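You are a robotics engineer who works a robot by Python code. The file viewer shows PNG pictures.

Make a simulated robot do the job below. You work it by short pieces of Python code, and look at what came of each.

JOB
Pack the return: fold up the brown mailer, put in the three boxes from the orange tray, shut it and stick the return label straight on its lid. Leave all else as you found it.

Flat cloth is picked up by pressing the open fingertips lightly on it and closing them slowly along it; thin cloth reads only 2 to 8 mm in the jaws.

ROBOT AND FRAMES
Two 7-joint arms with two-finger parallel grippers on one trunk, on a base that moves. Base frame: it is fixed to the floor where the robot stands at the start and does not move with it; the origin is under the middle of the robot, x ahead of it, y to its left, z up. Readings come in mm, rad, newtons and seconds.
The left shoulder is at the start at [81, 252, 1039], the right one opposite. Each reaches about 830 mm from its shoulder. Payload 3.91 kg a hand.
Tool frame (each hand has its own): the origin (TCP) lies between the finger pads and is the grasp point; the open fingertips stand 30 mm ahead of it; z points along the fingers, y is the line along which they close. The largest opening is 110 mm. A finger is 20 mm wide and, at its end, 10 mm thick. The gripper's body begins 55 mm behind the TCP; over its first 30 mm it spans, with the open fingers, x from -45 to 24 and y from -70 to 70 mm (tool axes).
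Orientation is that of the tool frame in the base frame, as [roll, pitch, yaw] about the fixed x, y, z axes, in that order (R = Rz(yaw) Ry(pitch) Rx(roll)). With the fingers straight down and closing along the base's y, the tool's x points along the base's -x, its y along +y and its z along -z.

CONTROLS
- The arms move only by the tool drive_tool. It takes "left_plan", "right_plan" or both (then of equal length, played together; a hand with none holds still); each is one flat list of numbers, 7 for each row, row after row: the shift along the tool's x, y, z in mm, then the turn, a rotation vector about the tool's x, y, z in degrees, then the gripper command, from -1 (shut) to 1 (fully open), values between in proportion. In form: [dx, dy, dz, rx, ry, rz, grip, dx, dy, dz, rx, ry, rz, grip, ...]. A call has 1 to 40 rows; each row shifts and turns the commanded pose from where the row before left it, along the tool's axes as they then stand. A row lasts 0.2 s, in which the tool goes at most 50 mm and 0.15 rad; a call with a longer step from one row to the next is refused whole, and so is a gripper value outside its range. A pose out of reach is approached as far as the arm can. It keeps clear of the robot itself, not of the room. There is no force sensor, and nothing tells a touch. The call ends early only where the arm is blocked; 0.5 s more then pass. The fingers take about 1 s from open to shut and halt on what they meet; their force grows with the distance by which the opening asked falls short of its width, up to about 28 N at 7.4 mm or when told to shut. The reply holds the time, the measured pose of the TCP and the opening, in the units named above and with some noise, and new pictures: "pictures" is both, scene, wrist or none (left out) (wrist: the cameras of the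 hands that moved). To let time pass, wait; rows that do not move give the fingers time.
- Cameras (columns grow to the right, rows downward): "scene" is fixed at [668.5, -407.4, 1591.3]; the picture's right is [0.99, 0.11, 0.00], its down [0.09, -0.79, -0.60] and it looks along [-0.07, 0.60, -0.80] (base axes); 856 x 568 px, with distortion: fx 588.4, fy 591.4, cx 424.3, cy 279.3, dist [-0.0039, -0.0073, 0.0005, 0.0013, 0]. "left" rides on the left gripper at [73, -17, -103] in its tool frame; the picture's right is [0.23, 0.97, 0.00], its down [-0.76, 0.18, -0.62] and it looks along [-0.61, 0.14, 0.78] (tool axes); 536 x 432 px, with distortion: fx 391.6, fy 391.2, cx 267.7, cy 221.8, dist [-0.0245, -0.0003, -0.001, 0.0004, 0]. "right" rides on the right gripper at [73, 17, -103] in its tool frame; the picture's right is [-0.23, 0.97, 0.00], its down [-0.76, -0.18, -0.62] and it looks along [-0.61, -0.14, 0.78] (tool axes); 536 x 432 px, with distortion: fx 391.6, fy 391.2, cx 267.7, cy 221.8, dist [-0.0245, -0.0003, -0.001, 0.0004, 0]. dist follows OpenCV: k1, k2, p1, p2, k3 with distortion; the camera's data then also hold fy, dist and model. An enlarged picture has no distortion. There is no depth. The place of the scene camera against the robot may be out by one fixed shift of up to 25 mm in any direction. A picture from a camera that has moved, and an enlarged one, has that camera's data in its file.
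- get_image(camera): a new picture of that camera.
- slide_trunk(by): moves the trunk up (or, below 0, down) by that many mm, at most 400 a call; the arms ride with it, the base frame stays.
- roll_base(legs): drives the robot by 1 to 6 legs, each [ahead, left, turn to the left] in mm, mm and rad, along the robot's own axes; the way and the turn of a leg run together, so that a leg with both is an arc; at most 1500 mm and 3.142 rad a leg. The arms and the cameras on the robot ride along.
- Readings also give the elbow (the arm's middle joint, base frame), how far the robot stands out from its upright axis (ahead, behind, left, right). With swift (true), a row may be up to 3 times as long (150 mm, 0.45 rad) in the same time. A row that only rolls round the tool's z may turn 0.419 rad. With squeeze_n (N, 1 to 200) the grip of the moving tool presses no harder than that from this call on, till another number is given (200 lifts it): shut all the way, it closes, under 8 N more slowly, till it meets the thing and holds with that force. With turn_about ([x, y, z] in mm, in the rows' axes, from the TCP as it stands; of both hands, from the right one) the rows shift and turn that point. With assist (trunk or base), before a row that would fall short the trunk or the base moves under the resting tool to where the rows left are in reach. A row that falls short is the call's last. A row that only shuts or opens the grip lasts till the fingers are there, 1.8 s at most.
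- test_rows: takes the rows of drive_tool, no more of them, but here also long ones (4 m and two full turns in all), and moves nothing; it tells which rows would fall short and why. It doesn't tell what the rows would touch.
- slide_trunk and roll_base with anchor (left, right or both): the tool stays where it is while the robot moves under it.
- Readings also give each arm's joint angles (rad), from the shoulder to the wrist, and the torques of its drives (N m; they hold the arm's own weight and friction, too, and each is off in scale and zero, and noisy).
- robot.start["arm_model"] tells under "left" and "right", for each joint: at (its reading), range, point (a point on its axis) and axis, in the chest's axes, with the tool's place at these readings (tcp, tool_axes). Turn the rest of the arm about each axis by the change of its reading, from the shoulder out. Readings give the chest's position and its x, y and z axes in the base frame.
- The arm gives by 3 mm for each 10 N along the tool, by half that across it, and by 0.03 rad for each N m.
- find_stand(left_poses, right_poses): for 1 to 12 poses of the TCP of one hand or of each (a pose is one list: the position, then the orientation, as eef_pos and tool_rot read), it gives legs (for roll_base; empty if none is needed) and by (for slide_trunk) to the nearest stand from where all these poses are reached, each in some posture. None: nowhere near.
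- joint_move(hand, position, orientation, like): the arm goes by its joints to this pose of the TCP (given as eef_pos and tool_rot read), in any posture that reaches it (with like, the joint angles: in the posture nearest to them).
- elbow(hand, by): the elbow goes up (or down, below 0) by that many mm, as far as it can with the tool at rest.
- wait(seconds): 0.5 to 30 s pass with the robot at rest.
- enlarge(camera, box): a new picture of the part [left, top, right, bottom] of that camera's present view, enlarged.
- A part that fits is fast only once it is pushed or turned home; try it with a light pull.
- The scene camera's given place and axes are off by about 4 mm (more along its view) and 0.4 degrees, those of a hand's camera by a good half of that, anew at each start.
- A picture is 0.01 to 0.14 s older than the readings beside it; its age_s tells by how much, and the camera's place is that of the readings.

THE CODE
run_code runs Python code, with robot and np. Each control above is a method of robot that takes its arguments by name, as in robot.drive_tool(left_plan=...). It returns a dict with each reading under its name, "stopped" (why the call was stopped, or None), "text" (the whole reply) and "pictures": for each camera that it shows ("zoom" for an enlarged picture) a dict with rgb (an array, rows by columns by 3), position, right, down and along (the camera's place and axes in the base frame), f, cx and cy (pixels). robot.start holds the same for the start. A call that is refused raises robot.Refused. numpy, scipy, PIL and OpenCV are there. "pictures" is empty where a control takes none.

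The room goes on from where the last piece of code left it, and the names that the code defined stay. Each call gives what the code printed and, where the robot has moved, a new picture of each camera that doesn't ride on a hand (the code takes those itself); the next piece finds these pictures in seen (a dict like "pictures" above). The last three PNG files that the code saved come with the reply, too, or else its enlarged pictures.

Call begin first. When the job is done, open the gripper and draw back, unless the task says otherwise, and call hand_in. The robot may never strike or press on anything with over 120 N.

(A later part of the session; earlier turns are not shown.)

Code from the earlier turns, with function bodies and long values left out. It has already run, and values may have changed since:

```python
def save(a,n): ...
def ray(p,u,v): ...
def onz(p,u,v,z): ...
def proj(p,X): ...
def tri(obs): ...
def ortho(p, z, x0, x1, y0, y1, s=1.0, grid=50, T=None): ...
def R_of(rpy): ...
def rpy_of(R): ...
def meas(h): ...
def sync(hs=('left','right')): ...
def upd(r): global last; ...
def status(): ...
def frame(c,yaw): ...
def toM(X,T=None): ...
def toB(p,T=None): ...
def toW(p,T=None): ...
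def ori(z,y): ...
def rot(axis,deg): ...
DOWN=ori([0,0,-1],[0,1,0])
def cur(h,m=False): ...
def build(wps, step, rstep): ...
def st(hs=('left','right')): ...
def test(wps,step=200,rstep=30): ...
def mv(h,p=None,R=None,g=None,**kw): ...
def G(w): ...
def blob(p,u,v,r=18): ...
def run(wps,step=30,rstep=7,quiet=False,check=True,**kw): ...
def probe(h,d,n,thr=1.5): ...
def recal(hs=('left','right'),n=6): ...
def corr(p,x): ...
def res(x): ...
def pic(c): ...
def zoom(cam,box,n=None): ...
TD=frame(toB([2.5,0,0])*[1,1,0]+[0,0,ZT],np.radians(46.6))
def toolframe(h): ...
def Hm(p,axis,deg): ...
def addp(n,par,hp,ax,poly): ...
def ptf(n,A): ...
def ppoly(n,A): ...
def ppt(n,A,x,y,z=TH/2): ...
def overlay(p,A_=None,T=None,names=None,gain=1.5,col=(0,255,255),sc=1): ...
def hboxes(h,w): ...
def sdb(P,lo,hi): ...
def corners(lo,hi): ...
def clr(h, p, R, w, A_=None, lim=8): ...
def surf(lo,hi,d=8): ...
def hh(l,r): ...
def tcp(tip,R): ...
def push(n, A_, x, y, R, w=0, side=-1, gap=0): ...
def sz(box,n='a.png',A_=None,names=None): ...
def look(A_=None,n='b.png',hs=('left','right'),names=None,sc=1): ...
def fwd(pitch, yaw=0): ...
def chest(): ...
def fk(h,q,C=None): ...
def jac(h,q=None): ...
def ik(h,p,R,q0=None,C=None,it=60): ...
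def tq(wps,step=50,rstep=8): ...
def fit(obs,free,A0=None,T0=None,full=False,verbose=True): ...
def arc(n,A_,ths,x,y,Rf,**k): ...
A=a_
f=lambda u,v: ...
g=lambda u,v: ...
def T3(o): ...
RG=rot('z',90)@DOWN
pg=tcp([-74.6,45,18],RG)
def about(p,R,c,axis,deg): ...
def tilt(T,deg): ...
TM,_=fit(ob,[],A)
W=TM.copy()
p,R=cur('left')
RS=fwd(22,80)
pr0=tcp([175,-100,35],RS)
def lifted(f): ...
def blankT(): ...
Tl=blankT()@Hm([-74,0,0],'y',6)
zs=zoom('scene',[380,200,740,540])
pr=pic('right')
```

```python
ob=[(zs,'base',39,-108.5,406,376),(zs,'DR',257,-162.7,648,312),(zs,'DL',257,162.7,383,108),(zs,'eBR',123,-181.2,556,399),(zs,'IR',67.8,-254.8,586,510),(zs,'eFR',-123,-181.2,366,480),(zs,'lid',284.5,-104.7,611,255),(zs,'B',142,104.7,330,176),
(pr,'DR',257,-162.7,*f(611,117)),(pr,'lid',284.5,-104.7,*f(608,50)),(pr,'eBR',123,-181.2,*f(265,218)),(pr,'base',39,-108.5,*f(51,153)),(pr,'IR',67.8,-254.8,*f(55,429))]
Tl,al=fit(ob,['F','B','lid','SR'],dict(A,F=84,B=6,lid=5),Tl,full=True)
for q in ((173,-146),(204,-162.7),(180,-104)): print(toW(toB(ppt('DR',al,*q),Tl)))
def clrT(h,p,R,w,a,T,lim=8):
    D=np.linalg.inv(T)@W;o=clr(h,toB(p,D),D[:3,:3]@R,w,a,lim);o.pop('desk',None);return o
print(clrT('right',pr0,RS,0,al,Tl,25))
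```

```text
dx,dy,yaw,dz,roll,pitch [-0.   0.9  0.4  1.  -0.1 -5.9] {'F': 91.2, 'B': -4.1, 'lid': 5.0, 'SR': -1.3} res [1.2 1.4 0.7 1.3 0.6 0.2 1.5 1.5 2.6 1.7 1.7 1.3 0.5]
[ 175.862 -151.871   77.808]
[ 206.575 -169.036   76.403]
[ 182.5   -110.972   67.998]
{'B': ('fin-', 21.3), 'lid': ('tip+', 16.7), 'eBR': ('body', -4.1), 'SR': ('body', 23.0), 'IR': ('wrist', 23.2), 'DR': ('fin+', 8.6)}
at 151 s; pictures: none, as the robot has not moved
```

```python
RS=fwd(22,86);pr0=tcp([196,-98,36],RS)
print(clrT('right',pr0,RS,0,al,Tl,25),clrT('right',pr0-70*RS[:,2],RS,0,al,Tl,25))
run([{'right':(pr0-110*RS[:,2],RS)},{'right':(pr0,RS),'step':14}])
run([{'left':lifted(f_)} for f_ in np.linspace(.9,0.0,10)])
Tl=TM@Hm([-74,0,0],'y',-12)
zs=zoom('scene',[380,200,740,540]);save(overlay(zs,dict(A,F=102,B=3,lid=-3),Tl),'a.png')
pr=pic('right');save(overlay(pr,dict(A,F=102,B=3,lid=-3),Tl,sc=1.5),'b.png')
```

```text
{'lid': ('fin+', 11.0), 'eBR': ('body', -1.7), 'DR': ('fin+', 0.6)} {'DR': ('tip+', 2.4)}
r tcp [ 193.1 -127.6   49.1] tip [194.9 -99.7  38.1] err [-0.9 -1.8  1.9] rerr [0.4 0.1 0.2] w 0.2 q [ 1.79  0.45 -1.29  0.76 -0.66  1.1  -1.53]
l tcp [-74.1  44.1  47.3] tip [-74.1  44.1  17.3] err [ 0.5 -0.9 -0.7] rerr [ 0.1 -0.   0.4] w 2.9 q [ 2.01  0.43 -1.52  1.91 -1.67  1.61 -0.18]
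at 156 s; pictures: scene, a.png, b.png
```

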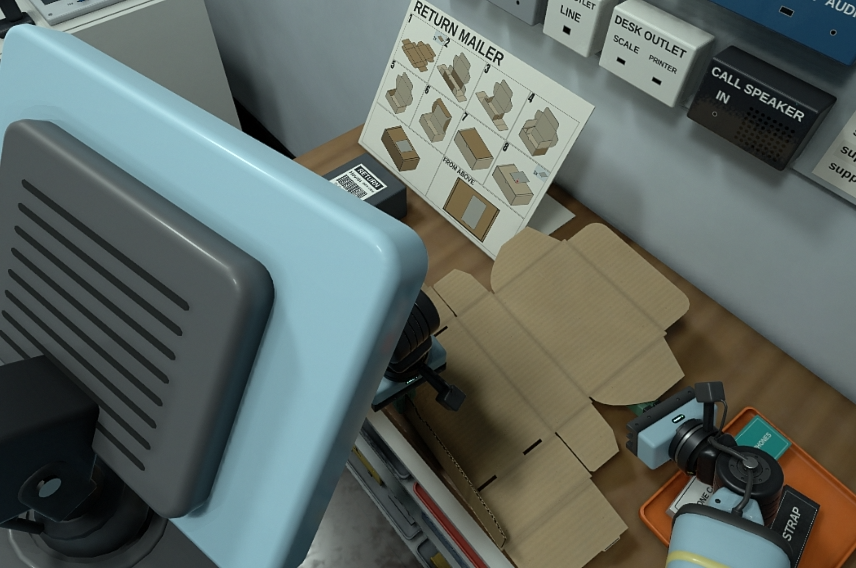

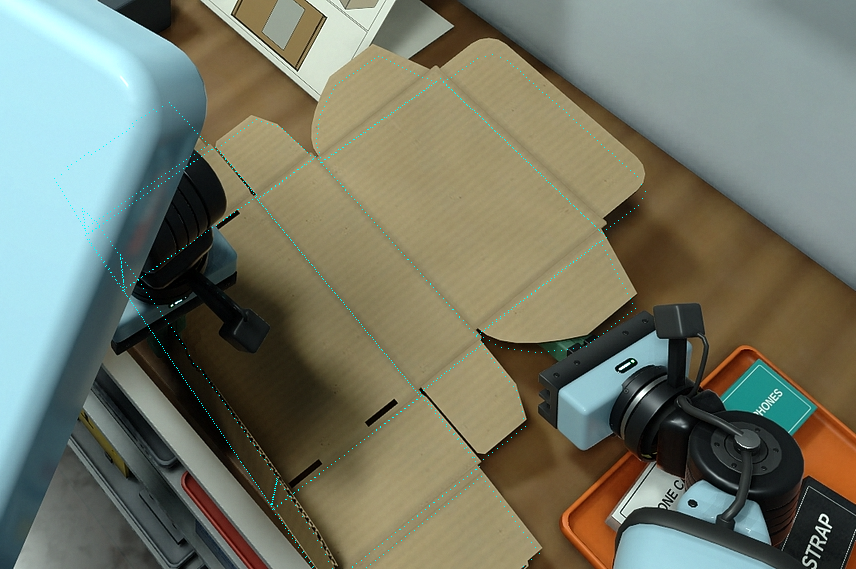

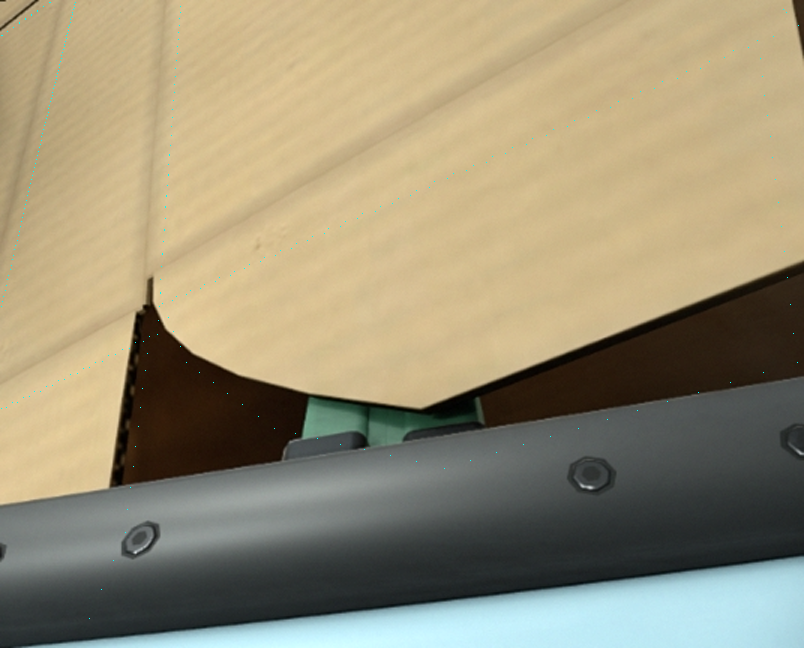

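```python
mv('left',g=G(55))
RH=rot('y',-15)@DOWN
ph=push('base',A,15,0,RH,100,side=1)
print(clr('left',ph,RH,100,dict(A,B=105,lid=-10),20))
run([{'left':(pg+[0,0,85],RG)},{'left':(ph+[0,0,100],RH,G(100))},{'left':(ph+[0,0,30],RH)},{'left':(ph+[0,0,-5],RH),'step':6}],rstep=8)
def parc(phi,r=122,y=-96): return (tcp([74+r*np.cos(np.radians(phi)),y,r*np.sin(np.radians(phi))],RS),RS)
print([hh((ph,RH,100),parc(t)+(0,)) for t in (60,80,100)])
zs=zoom('scene',[380,200,740,540]);save(overlay(zs,dict(A,B=30,lid=-10)),'a.png')
```

```text
l tcp [-76.   45.1  48.2] tip [-76.3  45.2  18.2] err [-1.4  0.1  0.2] rerr [ 0.2  0.5 -0.1] w 54.9 q [ 2.01  0.43 -1.52  1.91 -1.66  1.62 -0.19]
{'base': ('tip+', 0.8), 'lid': ('mot', 16.2), 'desk': ('tip+', 1.4)}
l tcp [ 7.9  0.7 33. ] tip [15.9  0.8  4.1] err [0.7 0.7 5.1] rerr [ 0.1 -0.4  0.6] w 99.5 q [ 2.04  0.27 -1.61  1.7  -1.93  1.46 -1.78]
[(109.3, 'mot', 'tip-'), (81.9, 'body', 'tip-'), (49.3, 'body', 'tip-')]
at 162 s; pictures: scene, a.png
```

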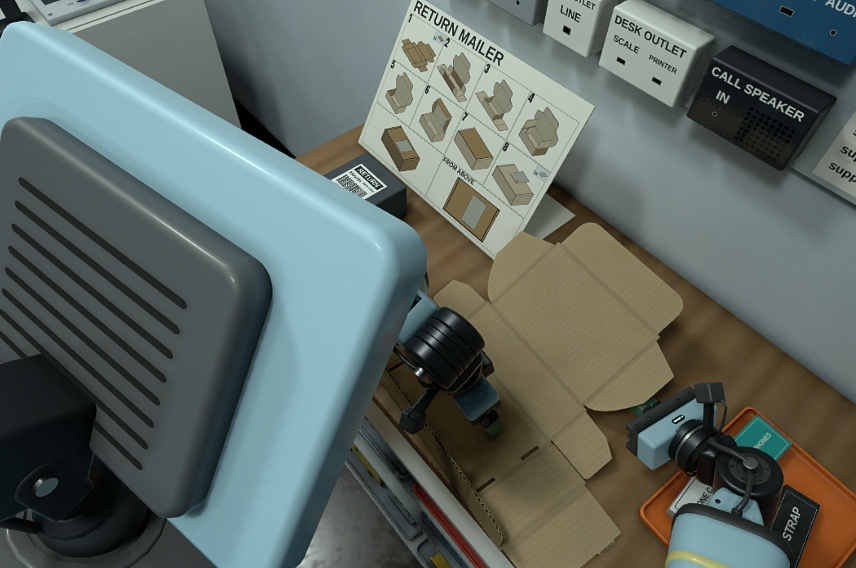

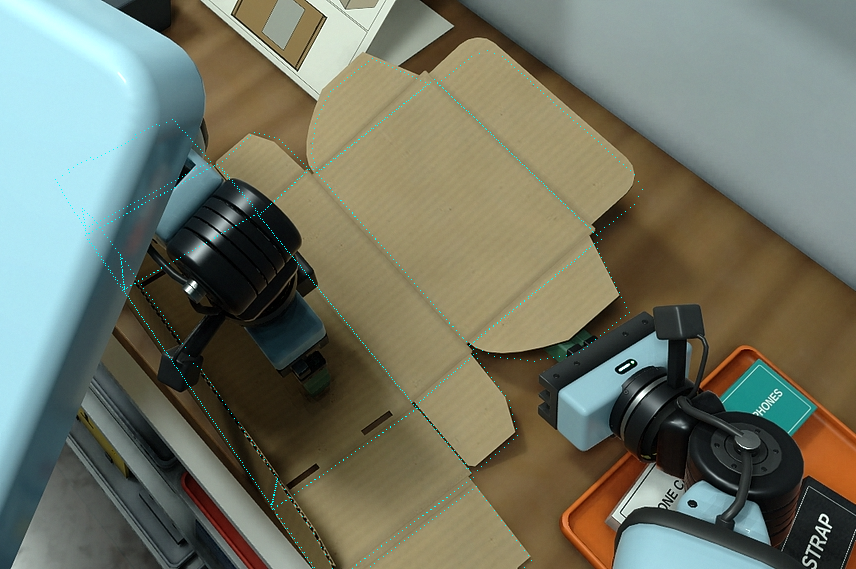

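```python
run([{'right':parc(t)} for t in range(21,62,4)],step=10)
zs=zoom('scene',[380,200,740,540]);save(overlay(zs,dict(A,B=72,lid=-14)),'a.png')
run([{'right':parc(t)} for t in range(64,93,4)],step=10);st(['left'])
zs=zoom('scene',[380,200,740,540]);save(overlay(zs,dict(A,B=94,lid=-18)),'b.png')
pr=pic('right');save(overlay(pr,dict(A,B=94,lid=-18),sc=1.5),'c.png')
```

```text
r tcp [ 130.  -120.5  118.7] tip [132.1 -92.7 107.5] err [-1.2  3.3  0.8] rerr [ 0.1 -0.2 -0.2] w 0.2 q [ 1.87  0.71 -1.37  1.34 -0.69  0.86 -1.25]
r tcp [  66.6 -122.   134.2] tip [ 68.7 -94.3 123.1] err [-1.2  1.7  1. ] rerr [ 0.2 -0.3 -0.2] w 0.2 q [ 1.88  0.87 -1.4   1.66 -0.76  0.71 -1.11]
l tcp [ 7.1 -0.  32.6] tip [14.9  0.1  3.6] err [-0.2 -0.   4.7] rerr [ 0.1 -0.1  0.5] w 99.5 q [ 2.04  0.27 -1.61  1.7  -1.92  1.46 -1.78]
at 167 s; pictures: scene, a.png, b.png, c.png
```

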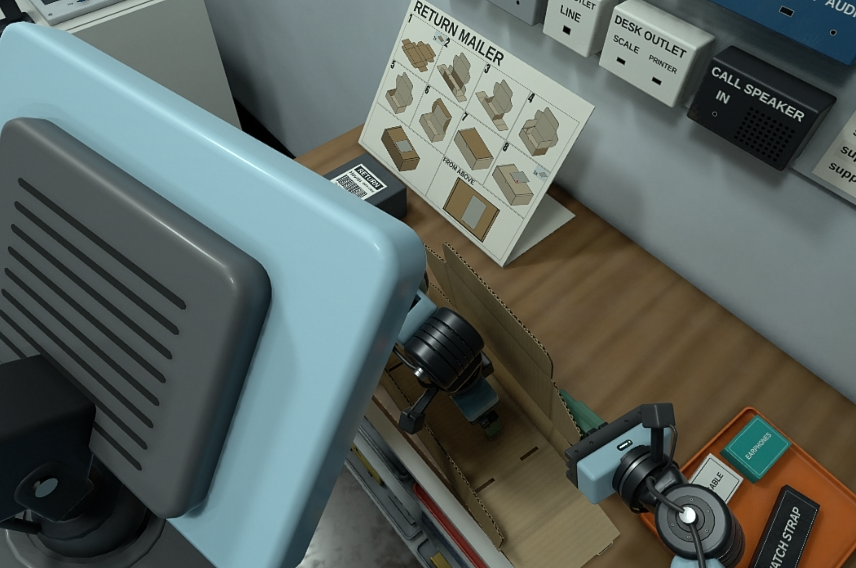

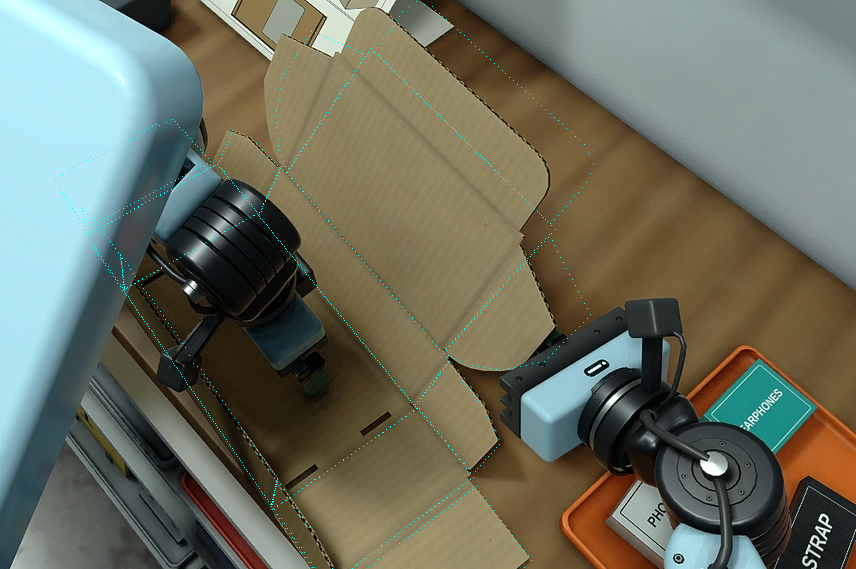

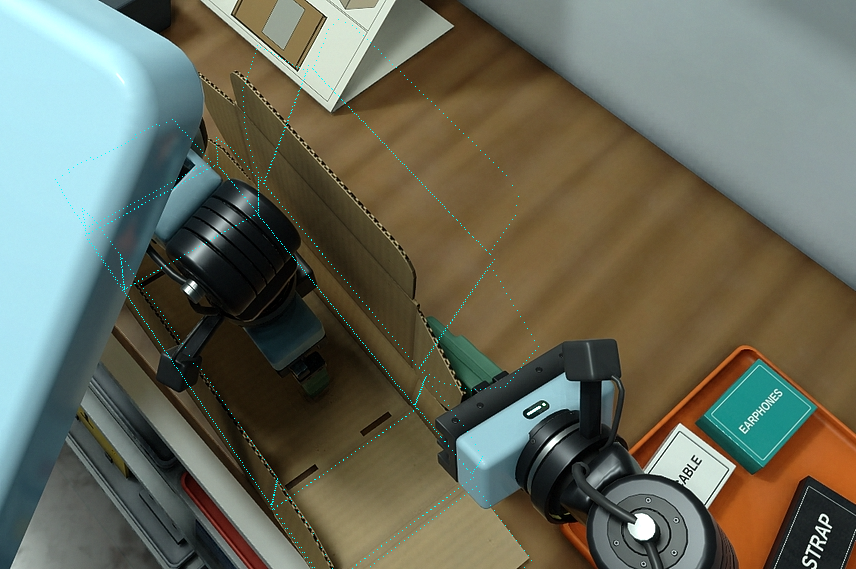

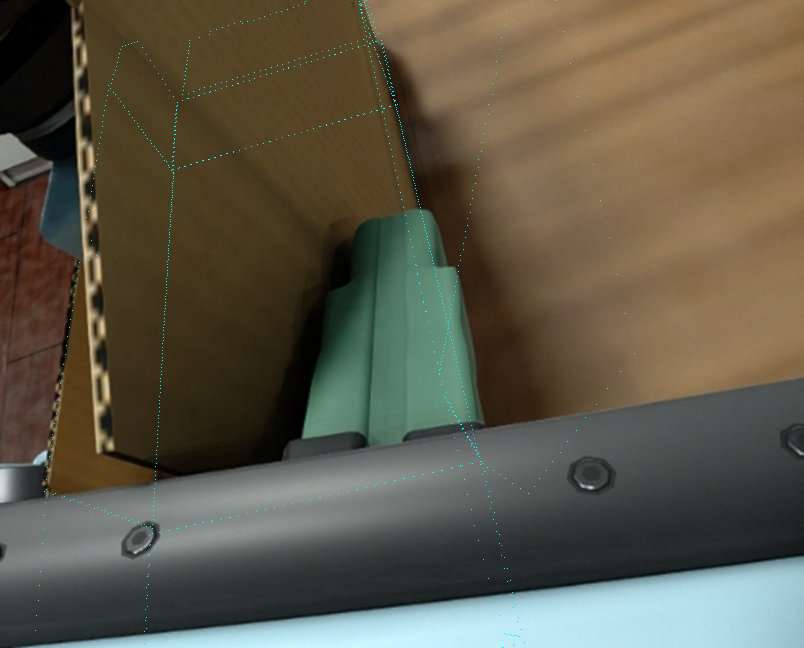

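```python
ob=[(zs,'base',39,-108.5,376,423),(zs,'base',-39,-108.5,303,475),(zs,'IR',67.8,-254.8,529,557),(zs,'lid',284.5,-104.7,416,302),(zs,'DL',257,162.7,201,74),(zs,'T',345.5,80,246,74),(zs,'T',345.5,-80,403,250),(pr,'DR',257,-162.7,*f(101,452))]
T_,a_=fit(ob,['B','lid','DR'],dict(A,B=99,lid=-3))
run([{'right':parc(t)} for t in range(86,39,-6)],step=14)
zs=zoom('scene',[380,200,740,540]);save(overlay(zs,dict(A,B=58,lid=0)),'a.png')
```

```text
dx,dy,yaw,dz,roll,pitch [-1.7  1.9  0.4 -0.   0.   0. ] {'B': 96.7, 'lid': 4.2, 'DR': 10.3} res [0.7 1.2 0.5 2.3 3.  0.6 8.7 0.6]
r tcp [ 158.4 -122.9   95.5] tip [160.4 -95.1  84.3] err [-1.4  0.8 -0.5] rerr [ 0.1 -0.2 -0. ] w 0.2 q [ 1.84  0.62 -1.35  1.13 -0.67  0.94 -1.35]
at 169 s; pictures: scene, a.png
```

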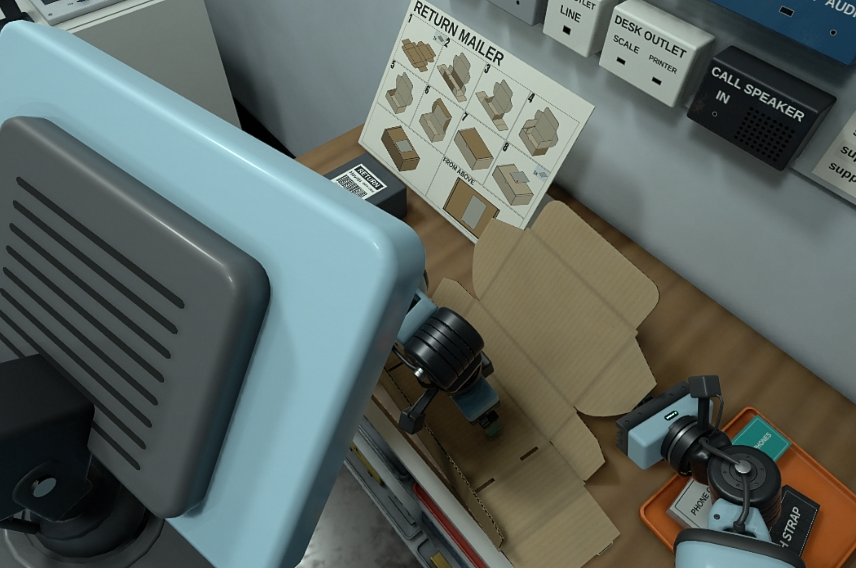

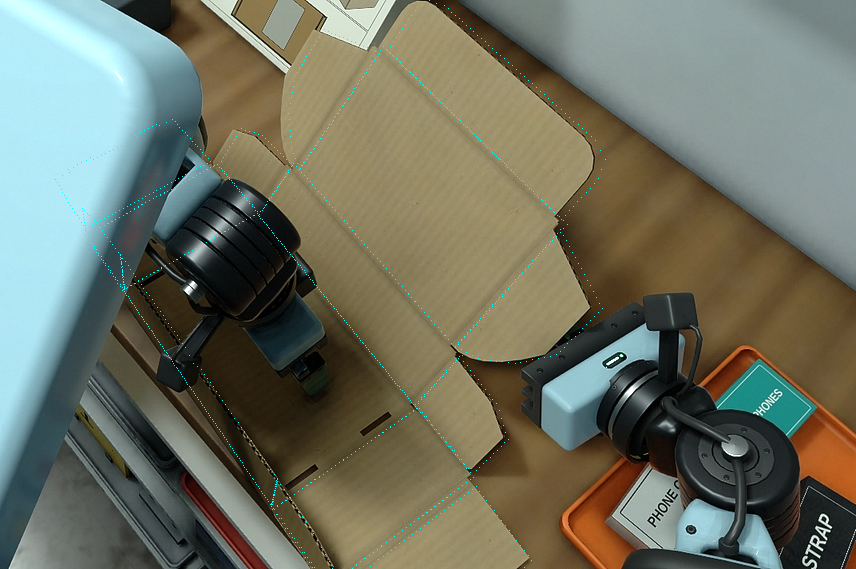

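```python
A['B']=60
RF=rot('x',-28)@RG
pf=push('IL',A,0,208,RF,100,side=1)
print(pf,[clr('left',pf,RF,100,dict(A,B=t),25) for t in (90,115,138)])
run([{'left':(ph+[0,0,30],RH)},{'left':(ph+[-10,0,110],RH)},{'left':(pf+[0,20,100],RF)},{'left':(pf+[0,0,12],RF)},{'left':(pf+[0,0,-5.5],RF),'step':6}],rstep=8)
run([{'right':parc(t)} for t in range(48,109,4)],step=10);st(['left'])
zs=zoom('scene',[380,200,740,540]);save(overlay(zs,dict(A,B=115)),'a.png')
pl_=pic('left');save(overlay(pl_,dict(A,B=115),sc=1.5),'b.png')
```

```text
[  0.    222.084  32.448] [{'eFL': ('tip+', 22.5), 'eBL': ('tip-', 22.5), 'SL': ('tip-', 18.7), 'tL': ('tip-', 13.6), 'IL': ('tip+', 1.1), 'desk': ('tip+', 1.3)}, {'eFL': ('tip+', 22.5), 'eBL': ('tip-', 19.7), 'SL': ('tip-', 18.7), 'tL': ('tip-', 13.6), 'IL': ('tip+', 1.1), 'DL': ('cam', 16.1), 'desk': ('tip+', 1.3)}, {'eFL': ('tip+', 22.5), 'eBL': ('tip-', 18.1), 'SL': ('tip-', 18.7), 'tL': ('tip-', 13.6), 'IL': ('tip+', 1.1), 'desk': ('tip+', 1.3)}]
l tcp [ -1.3 220.2  33.4] tip [ -1.2 206.1   6.9] err [-1.3 -1.9  6.5] rerr [-0.1  0.1  0.4] w 99.5 q [ 1.84  0.92 -1.35  1.65 -1.34  1.29 -1.  ]
r tcp [  32.9 -123.9  127.6] tip [ 35.  -96.1 116.5] err [-1.5 -0.1  0.3] rerr [ 0.2 -0.3 -0.3] w 0.2 q [ 1.86  0.94 -1.43  1.81 -0.79  0.63 -1.07]
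l tcp [ -1.6 220.   33.5] tip [ -1.7 205.8   7.1] err [-1.6 -2.1  6.6] rerr [-0.2  0.1 -0.1] w 99.6 q [ 1.83  0.92 -1.35  1.64 -1.34  1.29 -1.01]
at 178 s; pictures: scene, a.png, b.png
```

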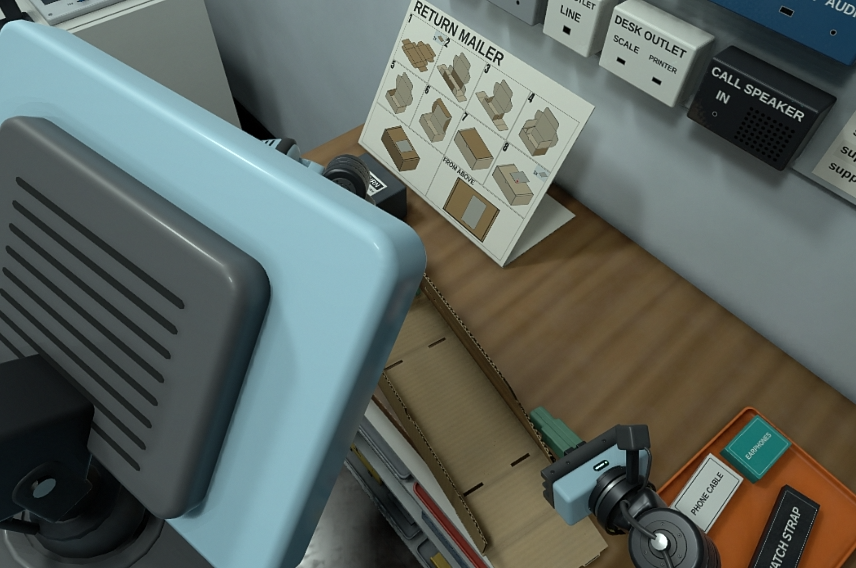

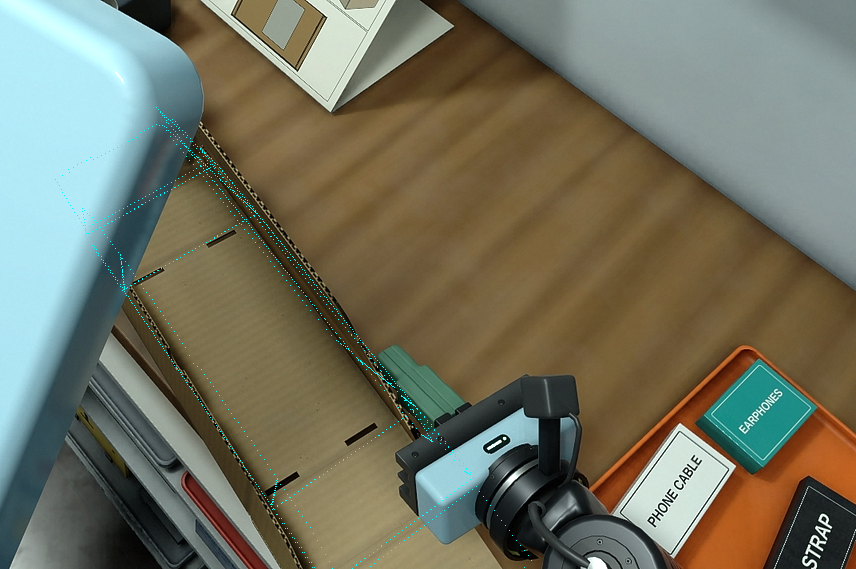

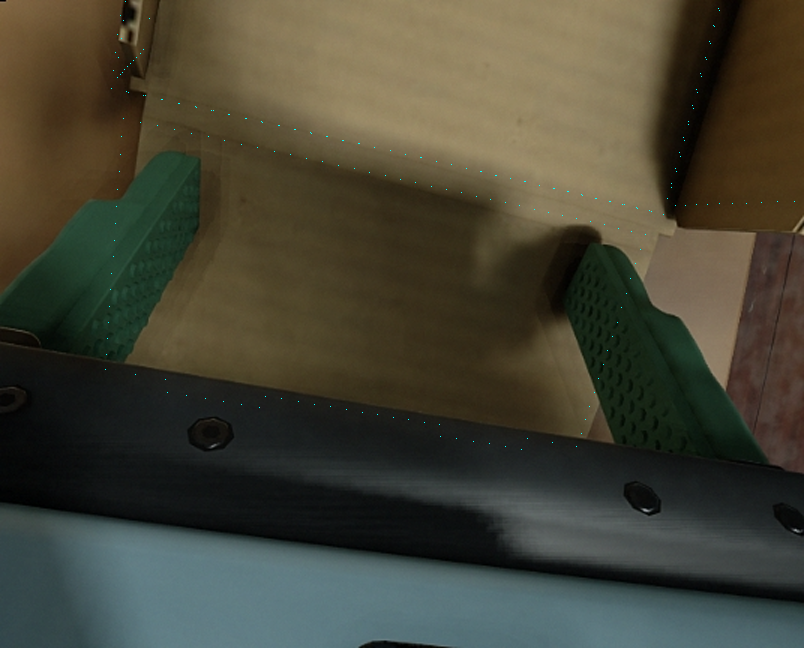

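```python
ob=[(zs,'base',39,-108.5,361,434),(zs,'base',-39,-108.5,283,485),(zs,'base',39,108.5,221,238),(zs,'base',-39,108.5,149,276),(pl_,'SL',74.7,183.3,*f(131,89)),(pl_,'SL',-74.7,183.3,*f(676,235))]
TM,_=fit(ob,[],A);W=TM.copy()
p,R=cur('right');tp=p+30*R[:,2];r_=np.hypot(tp[0]-74,tp[2]);ph_=np.degrees(np.arctan2(tp[2],tp[0]-74));print(tp,r_,ph_,toW(TM[:3,3],TD))
RS=fwd(22,88)
mv('left',cur('left')[0]+[0,0,-2])
run([{'right':parc(t,r_+1,tp[1])} for t in np.linspace(ph_+4,128,7)],step=10);st(['left'])
zs=zoom('scene',[380,200,740,540]);save(overlay(zs,dict(A,B=135)),'a.png')
pl_=pic('left');pr=pic('right');save(np.hstack([overlay(pl_,dict(A,B=135),sc=1.5),overlay(pr,dict(A,B=135),sc=1.5)]),'b.png')
```

```text
dx,dy,yaw,dz,roll,pitch [-13.1   2.7  -2.4   0.    0.   -0. ] {} res [0.6 0.9 1.1 0.5 0.5 0.8]
[ 53.566 -96.553 116.029] 117.81480684254375 99.98822008438589 [78.873 -9.255  0.001]
l tcp [  2.4 217.6  33.4] tip [  3.  203.4   7. ] err [-1.4 -2.1  8.5] rerr [-0.3  0.1 -0.1] w 99.6 q [ 1.83  0.91 -1.35  1.64 -1.34  1.29 -1.02]
r tcp [  -2.1 -123.7  106.2] tip [ -1.1 -95.9  95.1] err [-2.   0.6  1.3] rerr [ 0.2 -0.4  0.1] w 0.2 q [ 1.82  1.02 -1.48  2.   -0.88  0.5  -1.01]
l tcp [  2.7 218.1  33.4] tip [  3.3 203.9   7. ] err [-1.1 -1.6  8.5] rerr [-0.2 -0.1 -0.3] w 99.5 q [ 1.83  0.91 -1.35  1.64 -1.33  1.29 -1.02]
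at 180 s; pictures: scene, a.png, b.png
```

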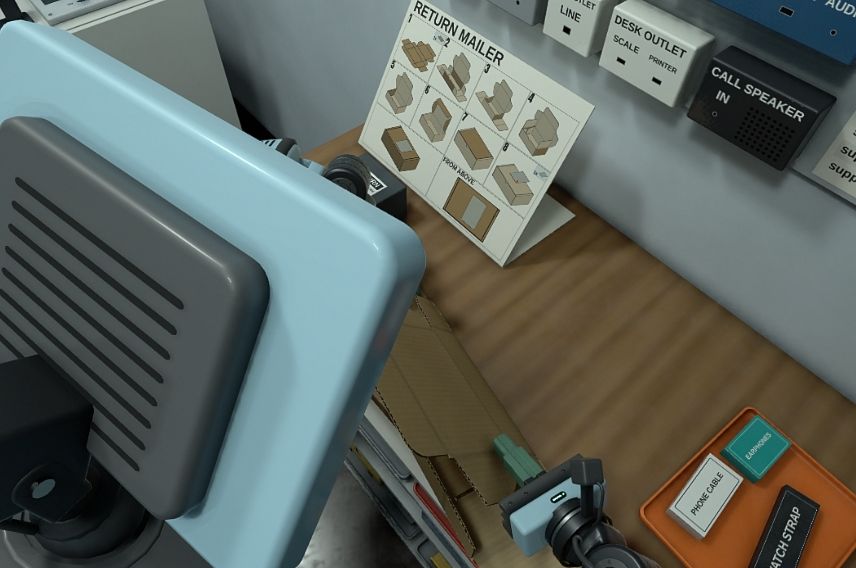

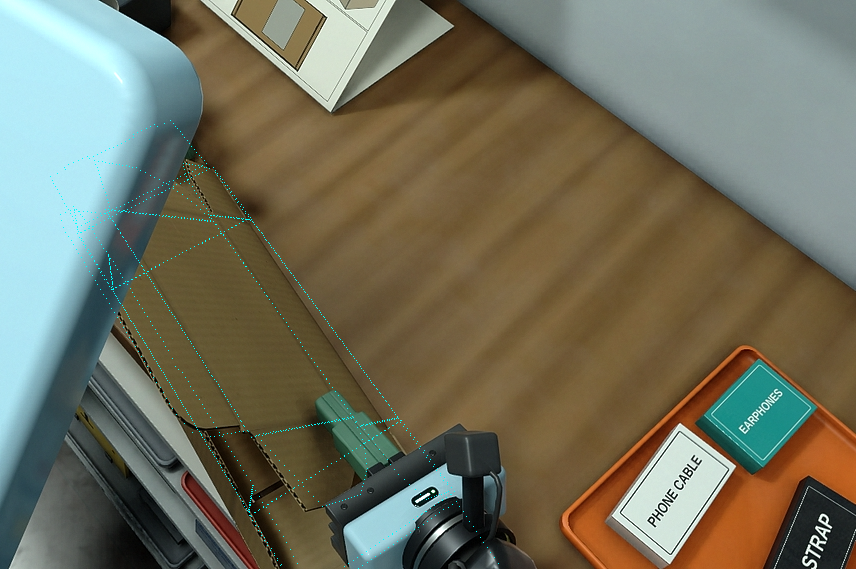

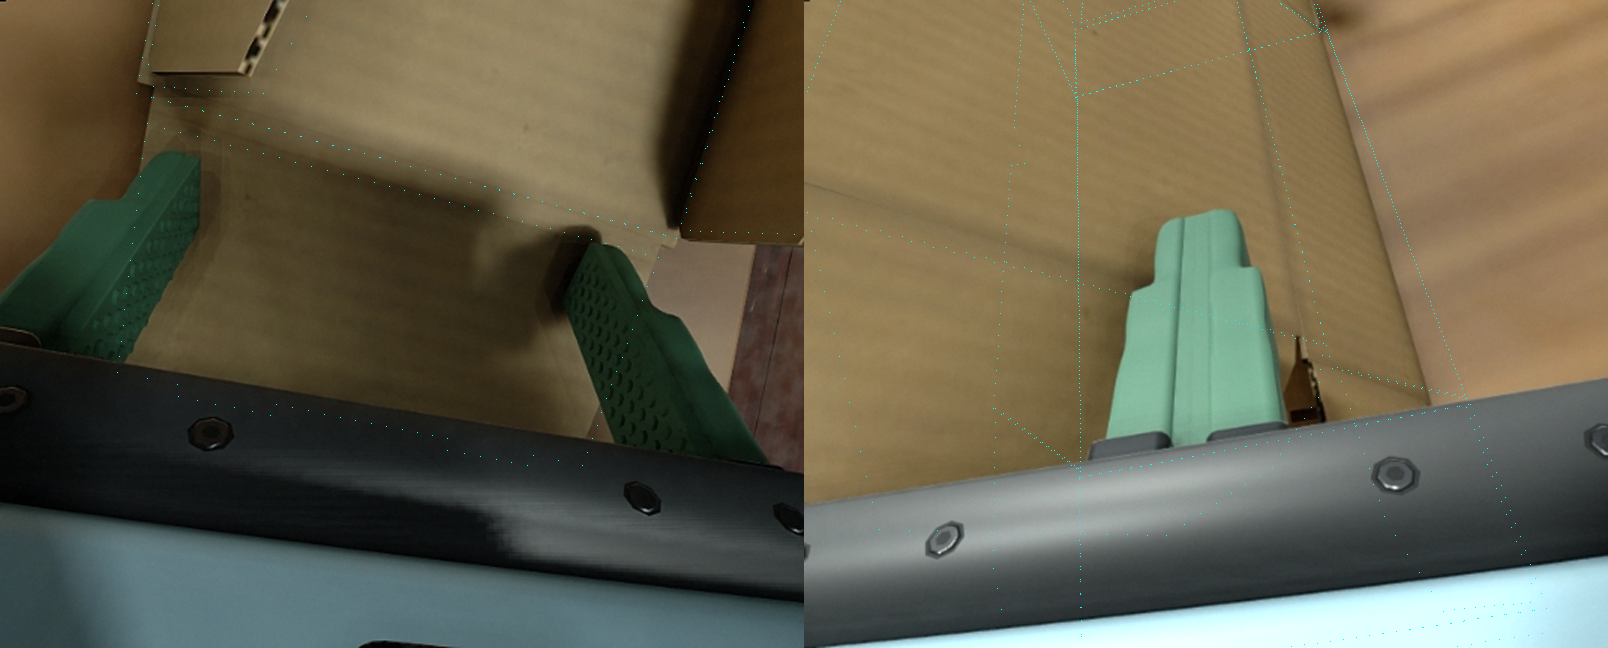

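```python
ob=[(zs,'lid',284.5,-104.7,245,431),(zs,'DR',257,-162.7,305,510),(pl_,'SL',74.7,183.3,*f(139,81)),(pl_,'SL',-74.7,183.3,*f(675,247)),(pl_,'eBL',123,181.2,*f(252,76)),(pr,'B',142,-104.7,*g(1298,337)),(zs,'base',-23.6,-108.5,279,484)]
T_,a_=fit(ob,['B','lid','DR'],dict(A,B=130))
TM=T_;W=TM.copy()
p,R=cur('right');tp=p+30*R[:,2];r_=np.hypot(tp[0]-74,tp[2]);ph_=np.degrees(np.arctan2(tp[2],tp[0]-74));print(tp,r_,ph_,toW(TM[:3,3],TD))
RS=R
run([{'right':parc(t,r_,tp[1])} for t in np.linspace(ph_-5,68,10)],step=14)
zs=zoom('scene',[380,200,740,540]);save(overlay(zs,dict(A,B=88)),'a.png')
pl_=pic('left');pr=pic('right');save(np.hstack([overlay(pl_,dict(A,B=88),sc=1.5),overlay(pr,dict(A,B=88),sc=1.5)]),'b.png')
```

```text
dx,dy,yaw,dz,roll,pitch [-9.9  0.2 -2.7 -0.   0.  -0. ] {'B': 127.4, 'lid': 5.0, 'DR': 6.2} res [1.  0.1 1.3 1.5 1.  2.9 3. ]
[ 15.346 -96.129  93.627] 110.48243275821405 122.06548201427015 [69.079 -7.594  0.001]
r tcp [ 114.5 -122.5  114.8] tip [114.  -94.7 103.7] err [-1.2  1.4  1.1] rerr [ 0.2 -0.2  0.4] w 0.2 q [ 1.85  0.85 -1.4   1.59 -0.72  0.74 -1.18]
at 183 s; pictures: scene, a.png, b.png
```

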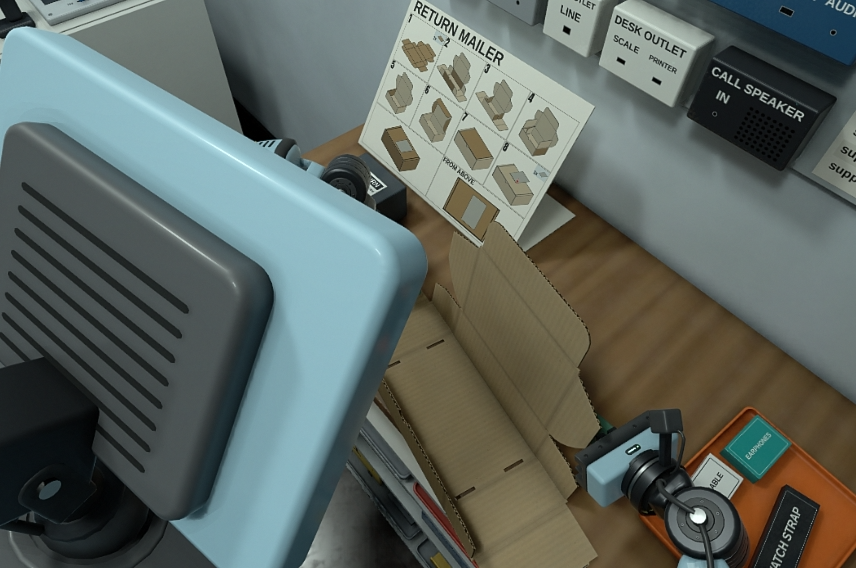

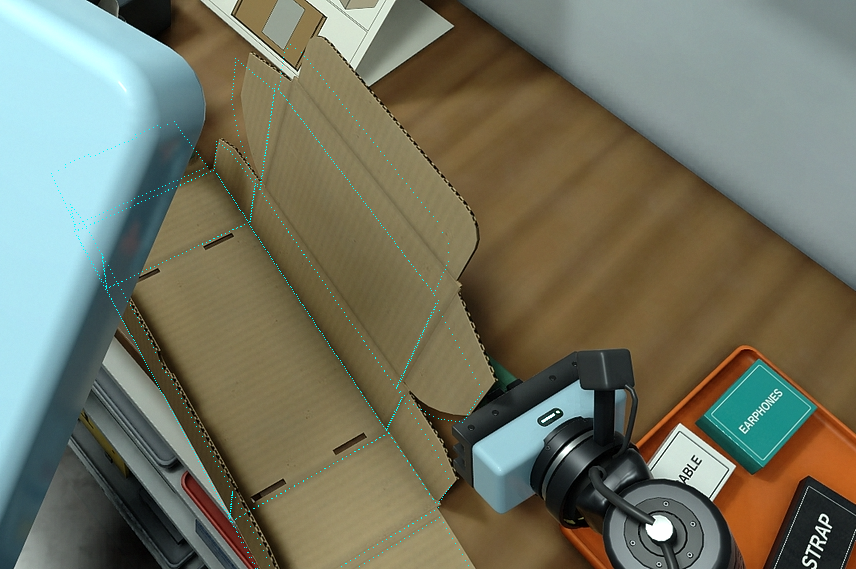

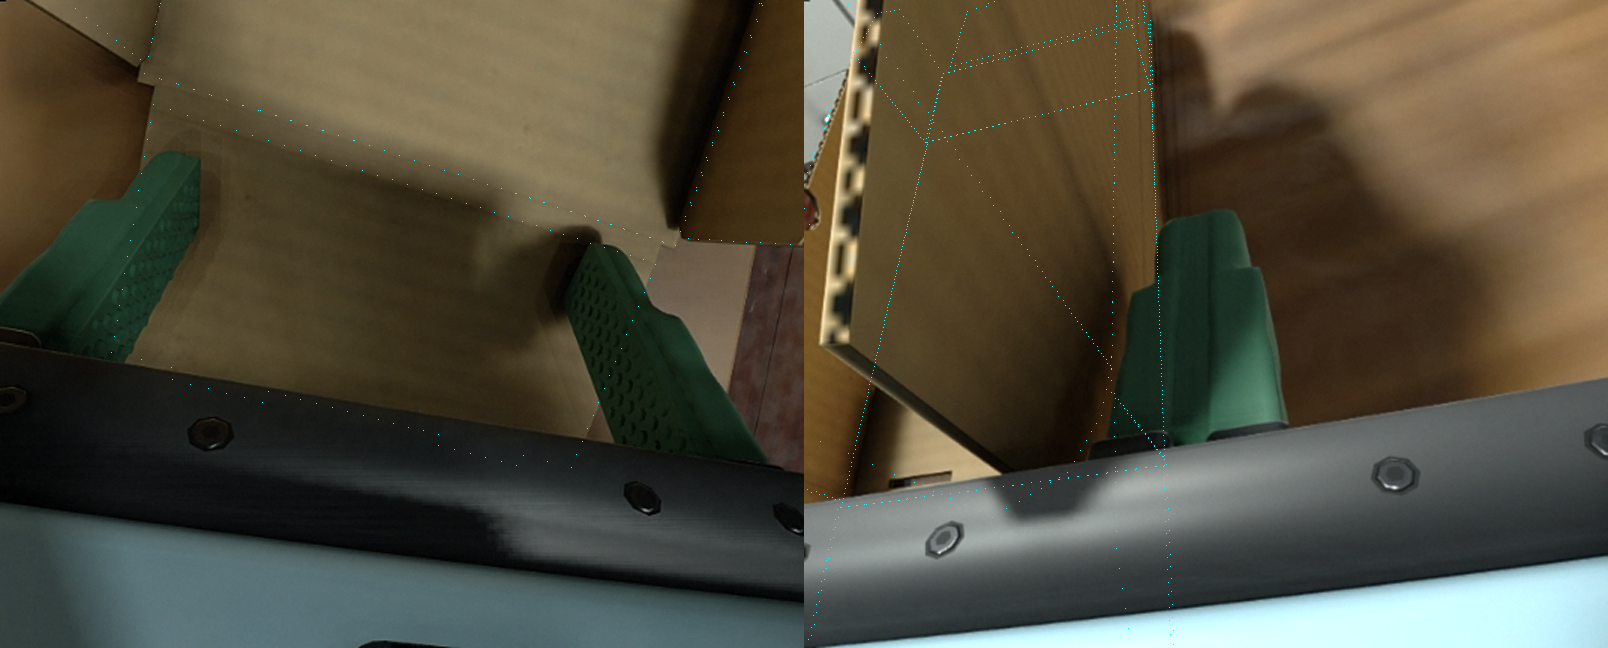

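```python
ob=[(zs,'base',39,-108.5,350,443),(zs,'base',-39,-108.5,269,490),(zs,'base',39,108.5,219,241),(pl_,'SL',74.7,183.3,*f(139,81)),(pl_,'SL',-74.7,183.3,*f(675,247)),(zs,'lid',284.5,-104.7,460,284),(zs,'DL',257,162.7,250,54),(zs,'B',142,104.7,263,181),(zs,'eBR',123,-181.2,457,479),(pr,'DR',257,-162.7,*g(824,344)),(zs,'DR',257,-162.7,495,378)]
TM,a_=fit(ob,['B','lid','DR'],dict(A,B=82));W=TM.copy()
RS=fwd(22,90)
phs=np.linspace(74,132,9);rs=np.linspace(135,106,9)
run([{'right':parc(68,135)}]+[{'right':parc(t,r)} for t,r in zip(phs,rs)],step=20)
zs=zoom('scene',[380,200,740,540]);save(overlay(zs,dict(A,B=137,lid=2)),'a.png')
run([{'right':parc(t,112)} for t in np.linspace(125,65,8)],step=20)
zs=zoom('scene',[380,200,740,540]);save(overlay(zs,dict(A,B=90)),'b.png')
pl_=pic('left');pr=pic('right');save(np.hstack([overlay(pl_,dict(A,B=90),sc=1.5),overlay(pr,dict(A,B=90),sc=1.5)]),'c.png')
```

```text
dx,dy,yaw,dz,roll,pitch [ 2.2  1.   0.6  0.  -0.  -0. ] {'B': 83.7, 'lid': -0.9, 'DR': 6.7} res [0.9 1.1 0.4 0.7 0.3 0.9 2.4 4.1 0.8 1.3 1.3]
r tcp [   0.7 -121.6   91.5] tip [  0.7 -93.7  80.4] err [-2.4  2.2  1.5] rerr [0.3 0.  0.1] w 0.2 q [ 1.81  1.02 -1.52  2.03 -0.89  0.45 -1.02]
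r tcp [ 120.9 -123.4  112.8] tip [121.  -95.5 101.6] err [-0.4  0.5  0.1] rerr [ 0.2 -0.  -0.1] w 0.2 q [ 1.86  0.82 -1.4   1.54 -0.72  0.76 -1.19]
at 188 s; pictures: scene, a.png, b.png, c.png
```

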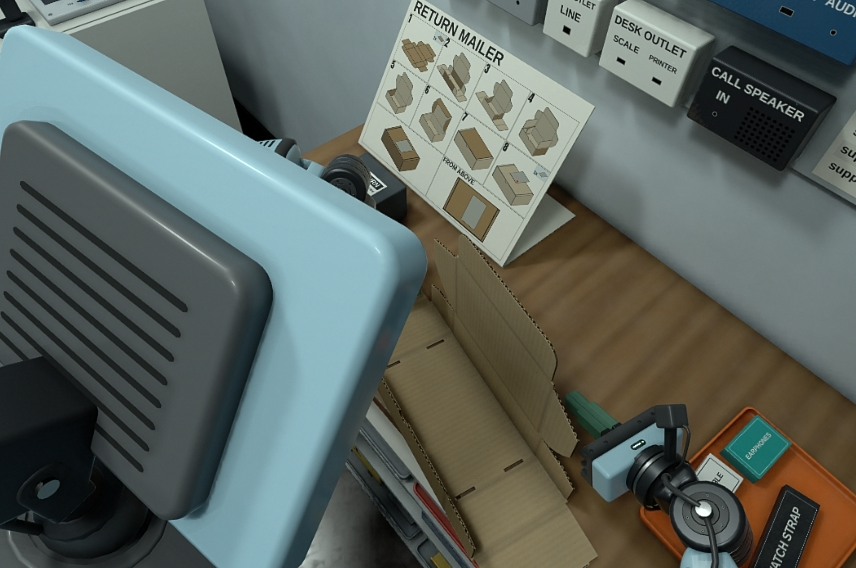

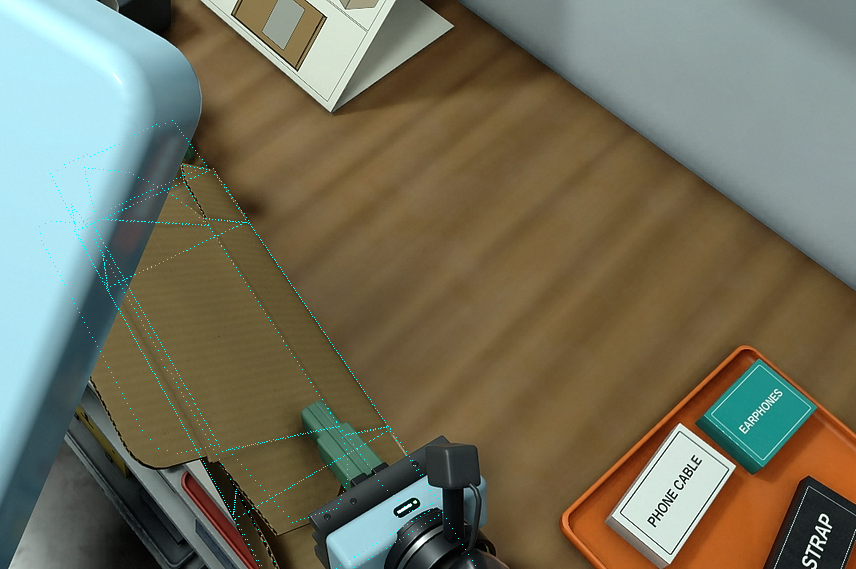

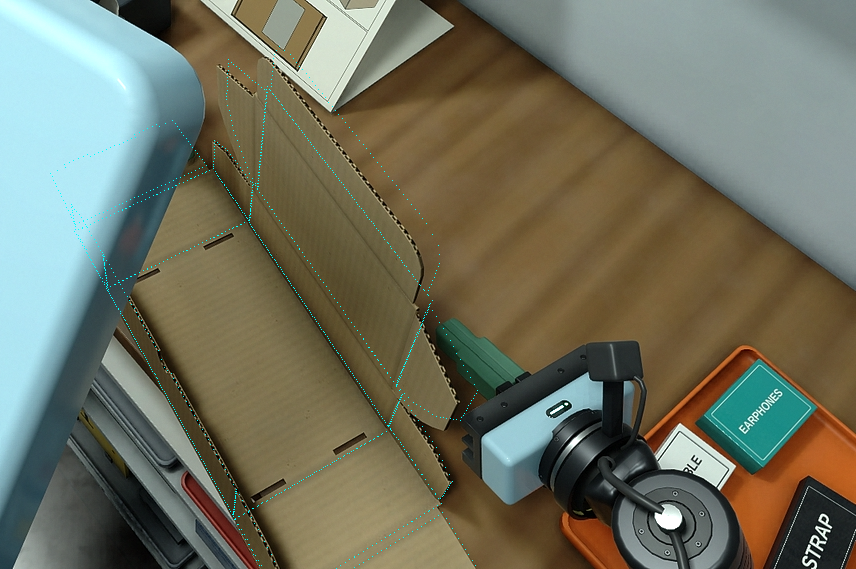

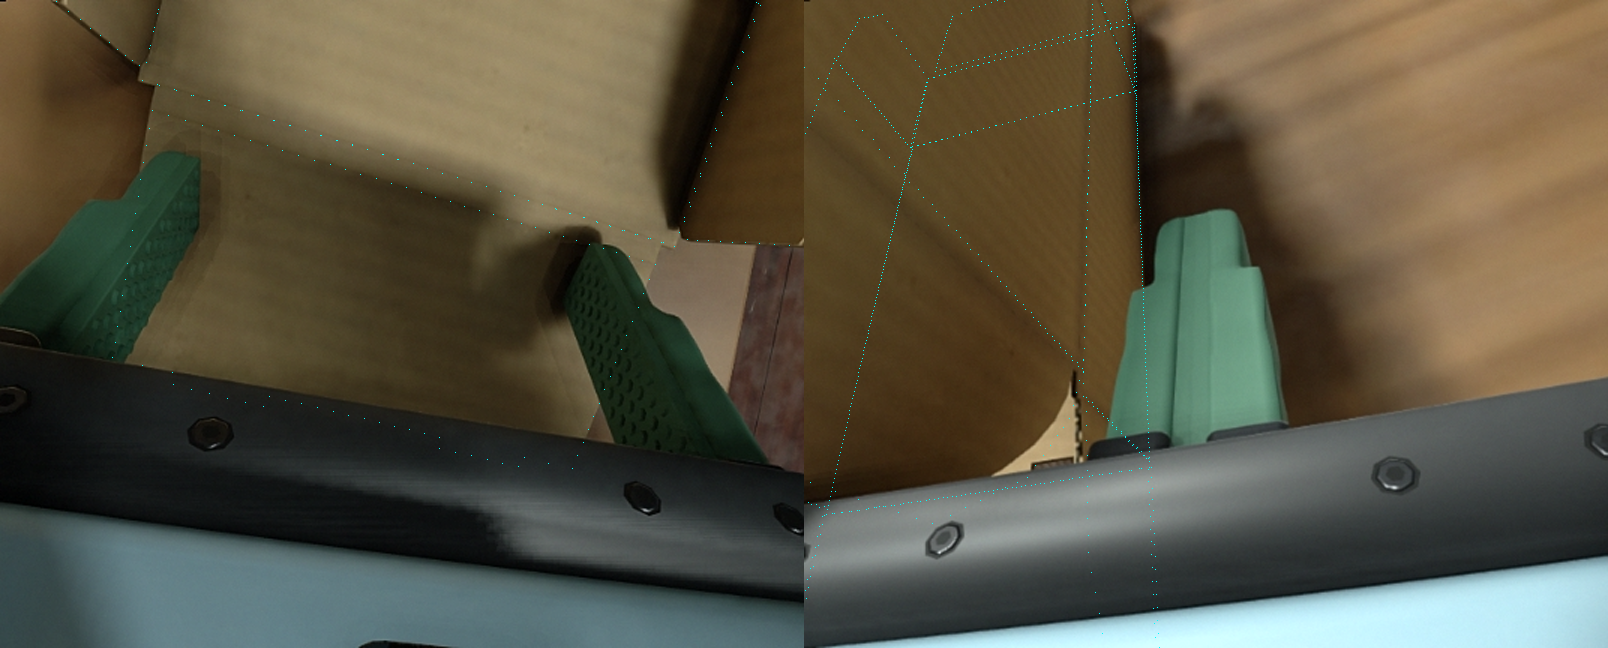

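```python
ob=[(zs,'base',39,-108.5,350,443),(zs,'base',-39,-108.5,269,490),(zs,'base',39,108.5,219,241),(pl_,'SL',74.7,183.3,*f(139,81)),(pl_,'SL',-74.7,183.3,*f(675,247)),(zs,'lid',284.5,-104.7,417,303),(zs,'DL',257,162.7,219,67),(zs,'eBL',123,181.2,214,141),(zs,'eBR',123,-181.2,449,482),(pr,'B',142,-104.7,*g(1074,371)),(zs,'DR',257,-162.7,457,401),(zs,'F',-140.6,-11,175,381),(zs,'F',-140.6,11,160,357)]
TM,a_=fit(ob,['B','lid','DR','F'],dict(A,B=92));W=TM.copy()
print(toW(TM[:3,3],TD),np.degrees(np.arctan2(TM[1,0],TM[0,0]))-46.6)
```

```text
dx,dy,yaw,dz,roll,pitch [-0.1 -0.2 -0.  -0.  -0.  -0. ] {'B': 91.2, 'lid': 2.3, 'DR': 6.6, 'F': 91.1} res [0.6 0.9 0.2 1.2 0.5 3.4 2.7 1.3 0.9 1.1 0.5 7.1 6.1]
[71.284 -7.227  0.001] -10.657188928193577
at 188 s; pictures: none, as the robot has not moved
```

```python
A.update(B=91.2,lid=2.3,DR=6.6,F=90)
RH=rot('y',-10)@DOWN
ph=push('base',A,0,20,RH,70,side=1)
p,R=cur('left')
run([{'left':(p+[0,0,20],None)},{'left':(p+[-20,20,110],None)},{'left':(ph+[-20,10,120],RH,G(70))},{'left':(ph+[0,0,15],RH)},{'left':(ph+[0,0,-5],RH),'step':6}],rstep=8)
def earpath(n,h,top=134,start=0):
    s=1 if n[2]=='L' else -1;b=1 if n[1]=='B' else -1;out=[]
    for t in np.linspace(start,top,int((top-start)/9)+2):
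        yaw=np.interp(t,[0,40,134],[102,90,66]) if b>0 else np.interp(t,[0,134],[68,92])
        R=fwd(28,-s*yaw);out.append((push(n,dict(A,**{n:t}),b*106,s*164,R),R,t))
    return out
for n in('eBR','eFR'):
    P=earpath(n,'right')
    for p,R,t in P[::3]+P[-1:]: print(n,round(t),p.round(0),clr('right',p,R,0,dict(A,**{n:t}),12),hh((ph,RH,70),(p,R,0)),clr('left',ph,RH,70,dict(A,**{n:t}),12).keys())
```

```text
l tcp [-4.2 19.3 33.8] tip [ 1.  19.3  4.3] err [ 1.  -0.7  6.1] rerr [-0.1 -0.1  0.5] w 69.6 q [ 2.01  0.36 -1.57  1.8  -1.86  1.51 -1.86]
eBR 0 [  90. -190.   47.] {'eBR': ('tip-', 0.4)} (147.9, 'fin-', 'tip-') dict_keys(['base', 'desk'])
eBR 27 [  62. -190.   47.] {'eBR': ('tip-', 0.8)} (136.7, 'fin-', 'tip-') dict_keys(['base', 'desk'])
eBR 54 [  36. -177.   46.] {'eBR': ('tip-', 0.8)} (117.9, 'fin-', 'tip-') dict_keys(['base', 'desk'])
eBR 80 [  19. -155.   46.] {'eBR': ('tip-', 1.4)} (92.7, 'fin-', 'tip-') dict_keys(['base', 'desk'])
eBR 107 [  14. -127.   46.] {'eBR': ('tip-', 1.1)} (64.7, 'fin-', 'tip-') dict_keys(['base', 'desk'])
eBR 134 [  19. -106.   46.] {'eFR': ('body', 7.9), 'eBR': ('tip+', 1.6)} (46.9, 'fin-', 'tip-') dict_keys(['base', 'desk'])
eBR 134 [  19. -106.   46.] {'eFR': ('body', 7.9), 'eBR': ('tip+', 1.6)} (46.9, 'fin-', 'tip-') dict_keys(['base', 'desk'])
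eFR 0 [ -95. -189.   47.] {'eFR': ('tip+', 0.4)} (137.4, 'body', 'tip-') dict_keys(['base', 'desk'])
eFR 27 [ -68. -189.   47.] {'eFR': ('tip+', 0.8)} (129.8, 'body', 'tip-') dict_keys(['base', 'desk'])
eFR 54 [ -43. -176.   47.] {'eFR': ('tip+', 1.3)} (114.8, 'body', 'tip-') dict_keys(['base', 'desk'])
eFR 80 [ -27. -152.   47.] {'eFR': ('tip+', 0.8)} (91.3, 'fin-', 'tip-') dict_keys(['base', 'desk'])
eFR 107 [ -23. -131.   47.] {'eFR': ('tip-', 1.0)} (69.9, 'fin-', 'tip+') dict_keys(['base', 'desk'])
eFR 134 [ -28. -110.   47.] {'eFR': ('tip-', 1.4)} (48.4, 'fin-', 'tip+') dict_keys(['base', 'desk'])
eFR 134 [ -28. -110.   47.] {'eFR': ('tip-', 1.4)} (48.4, 'fin-', 'tip+') dict_keys(['base', 'desk'])
at 193 s; pictures: scene
```

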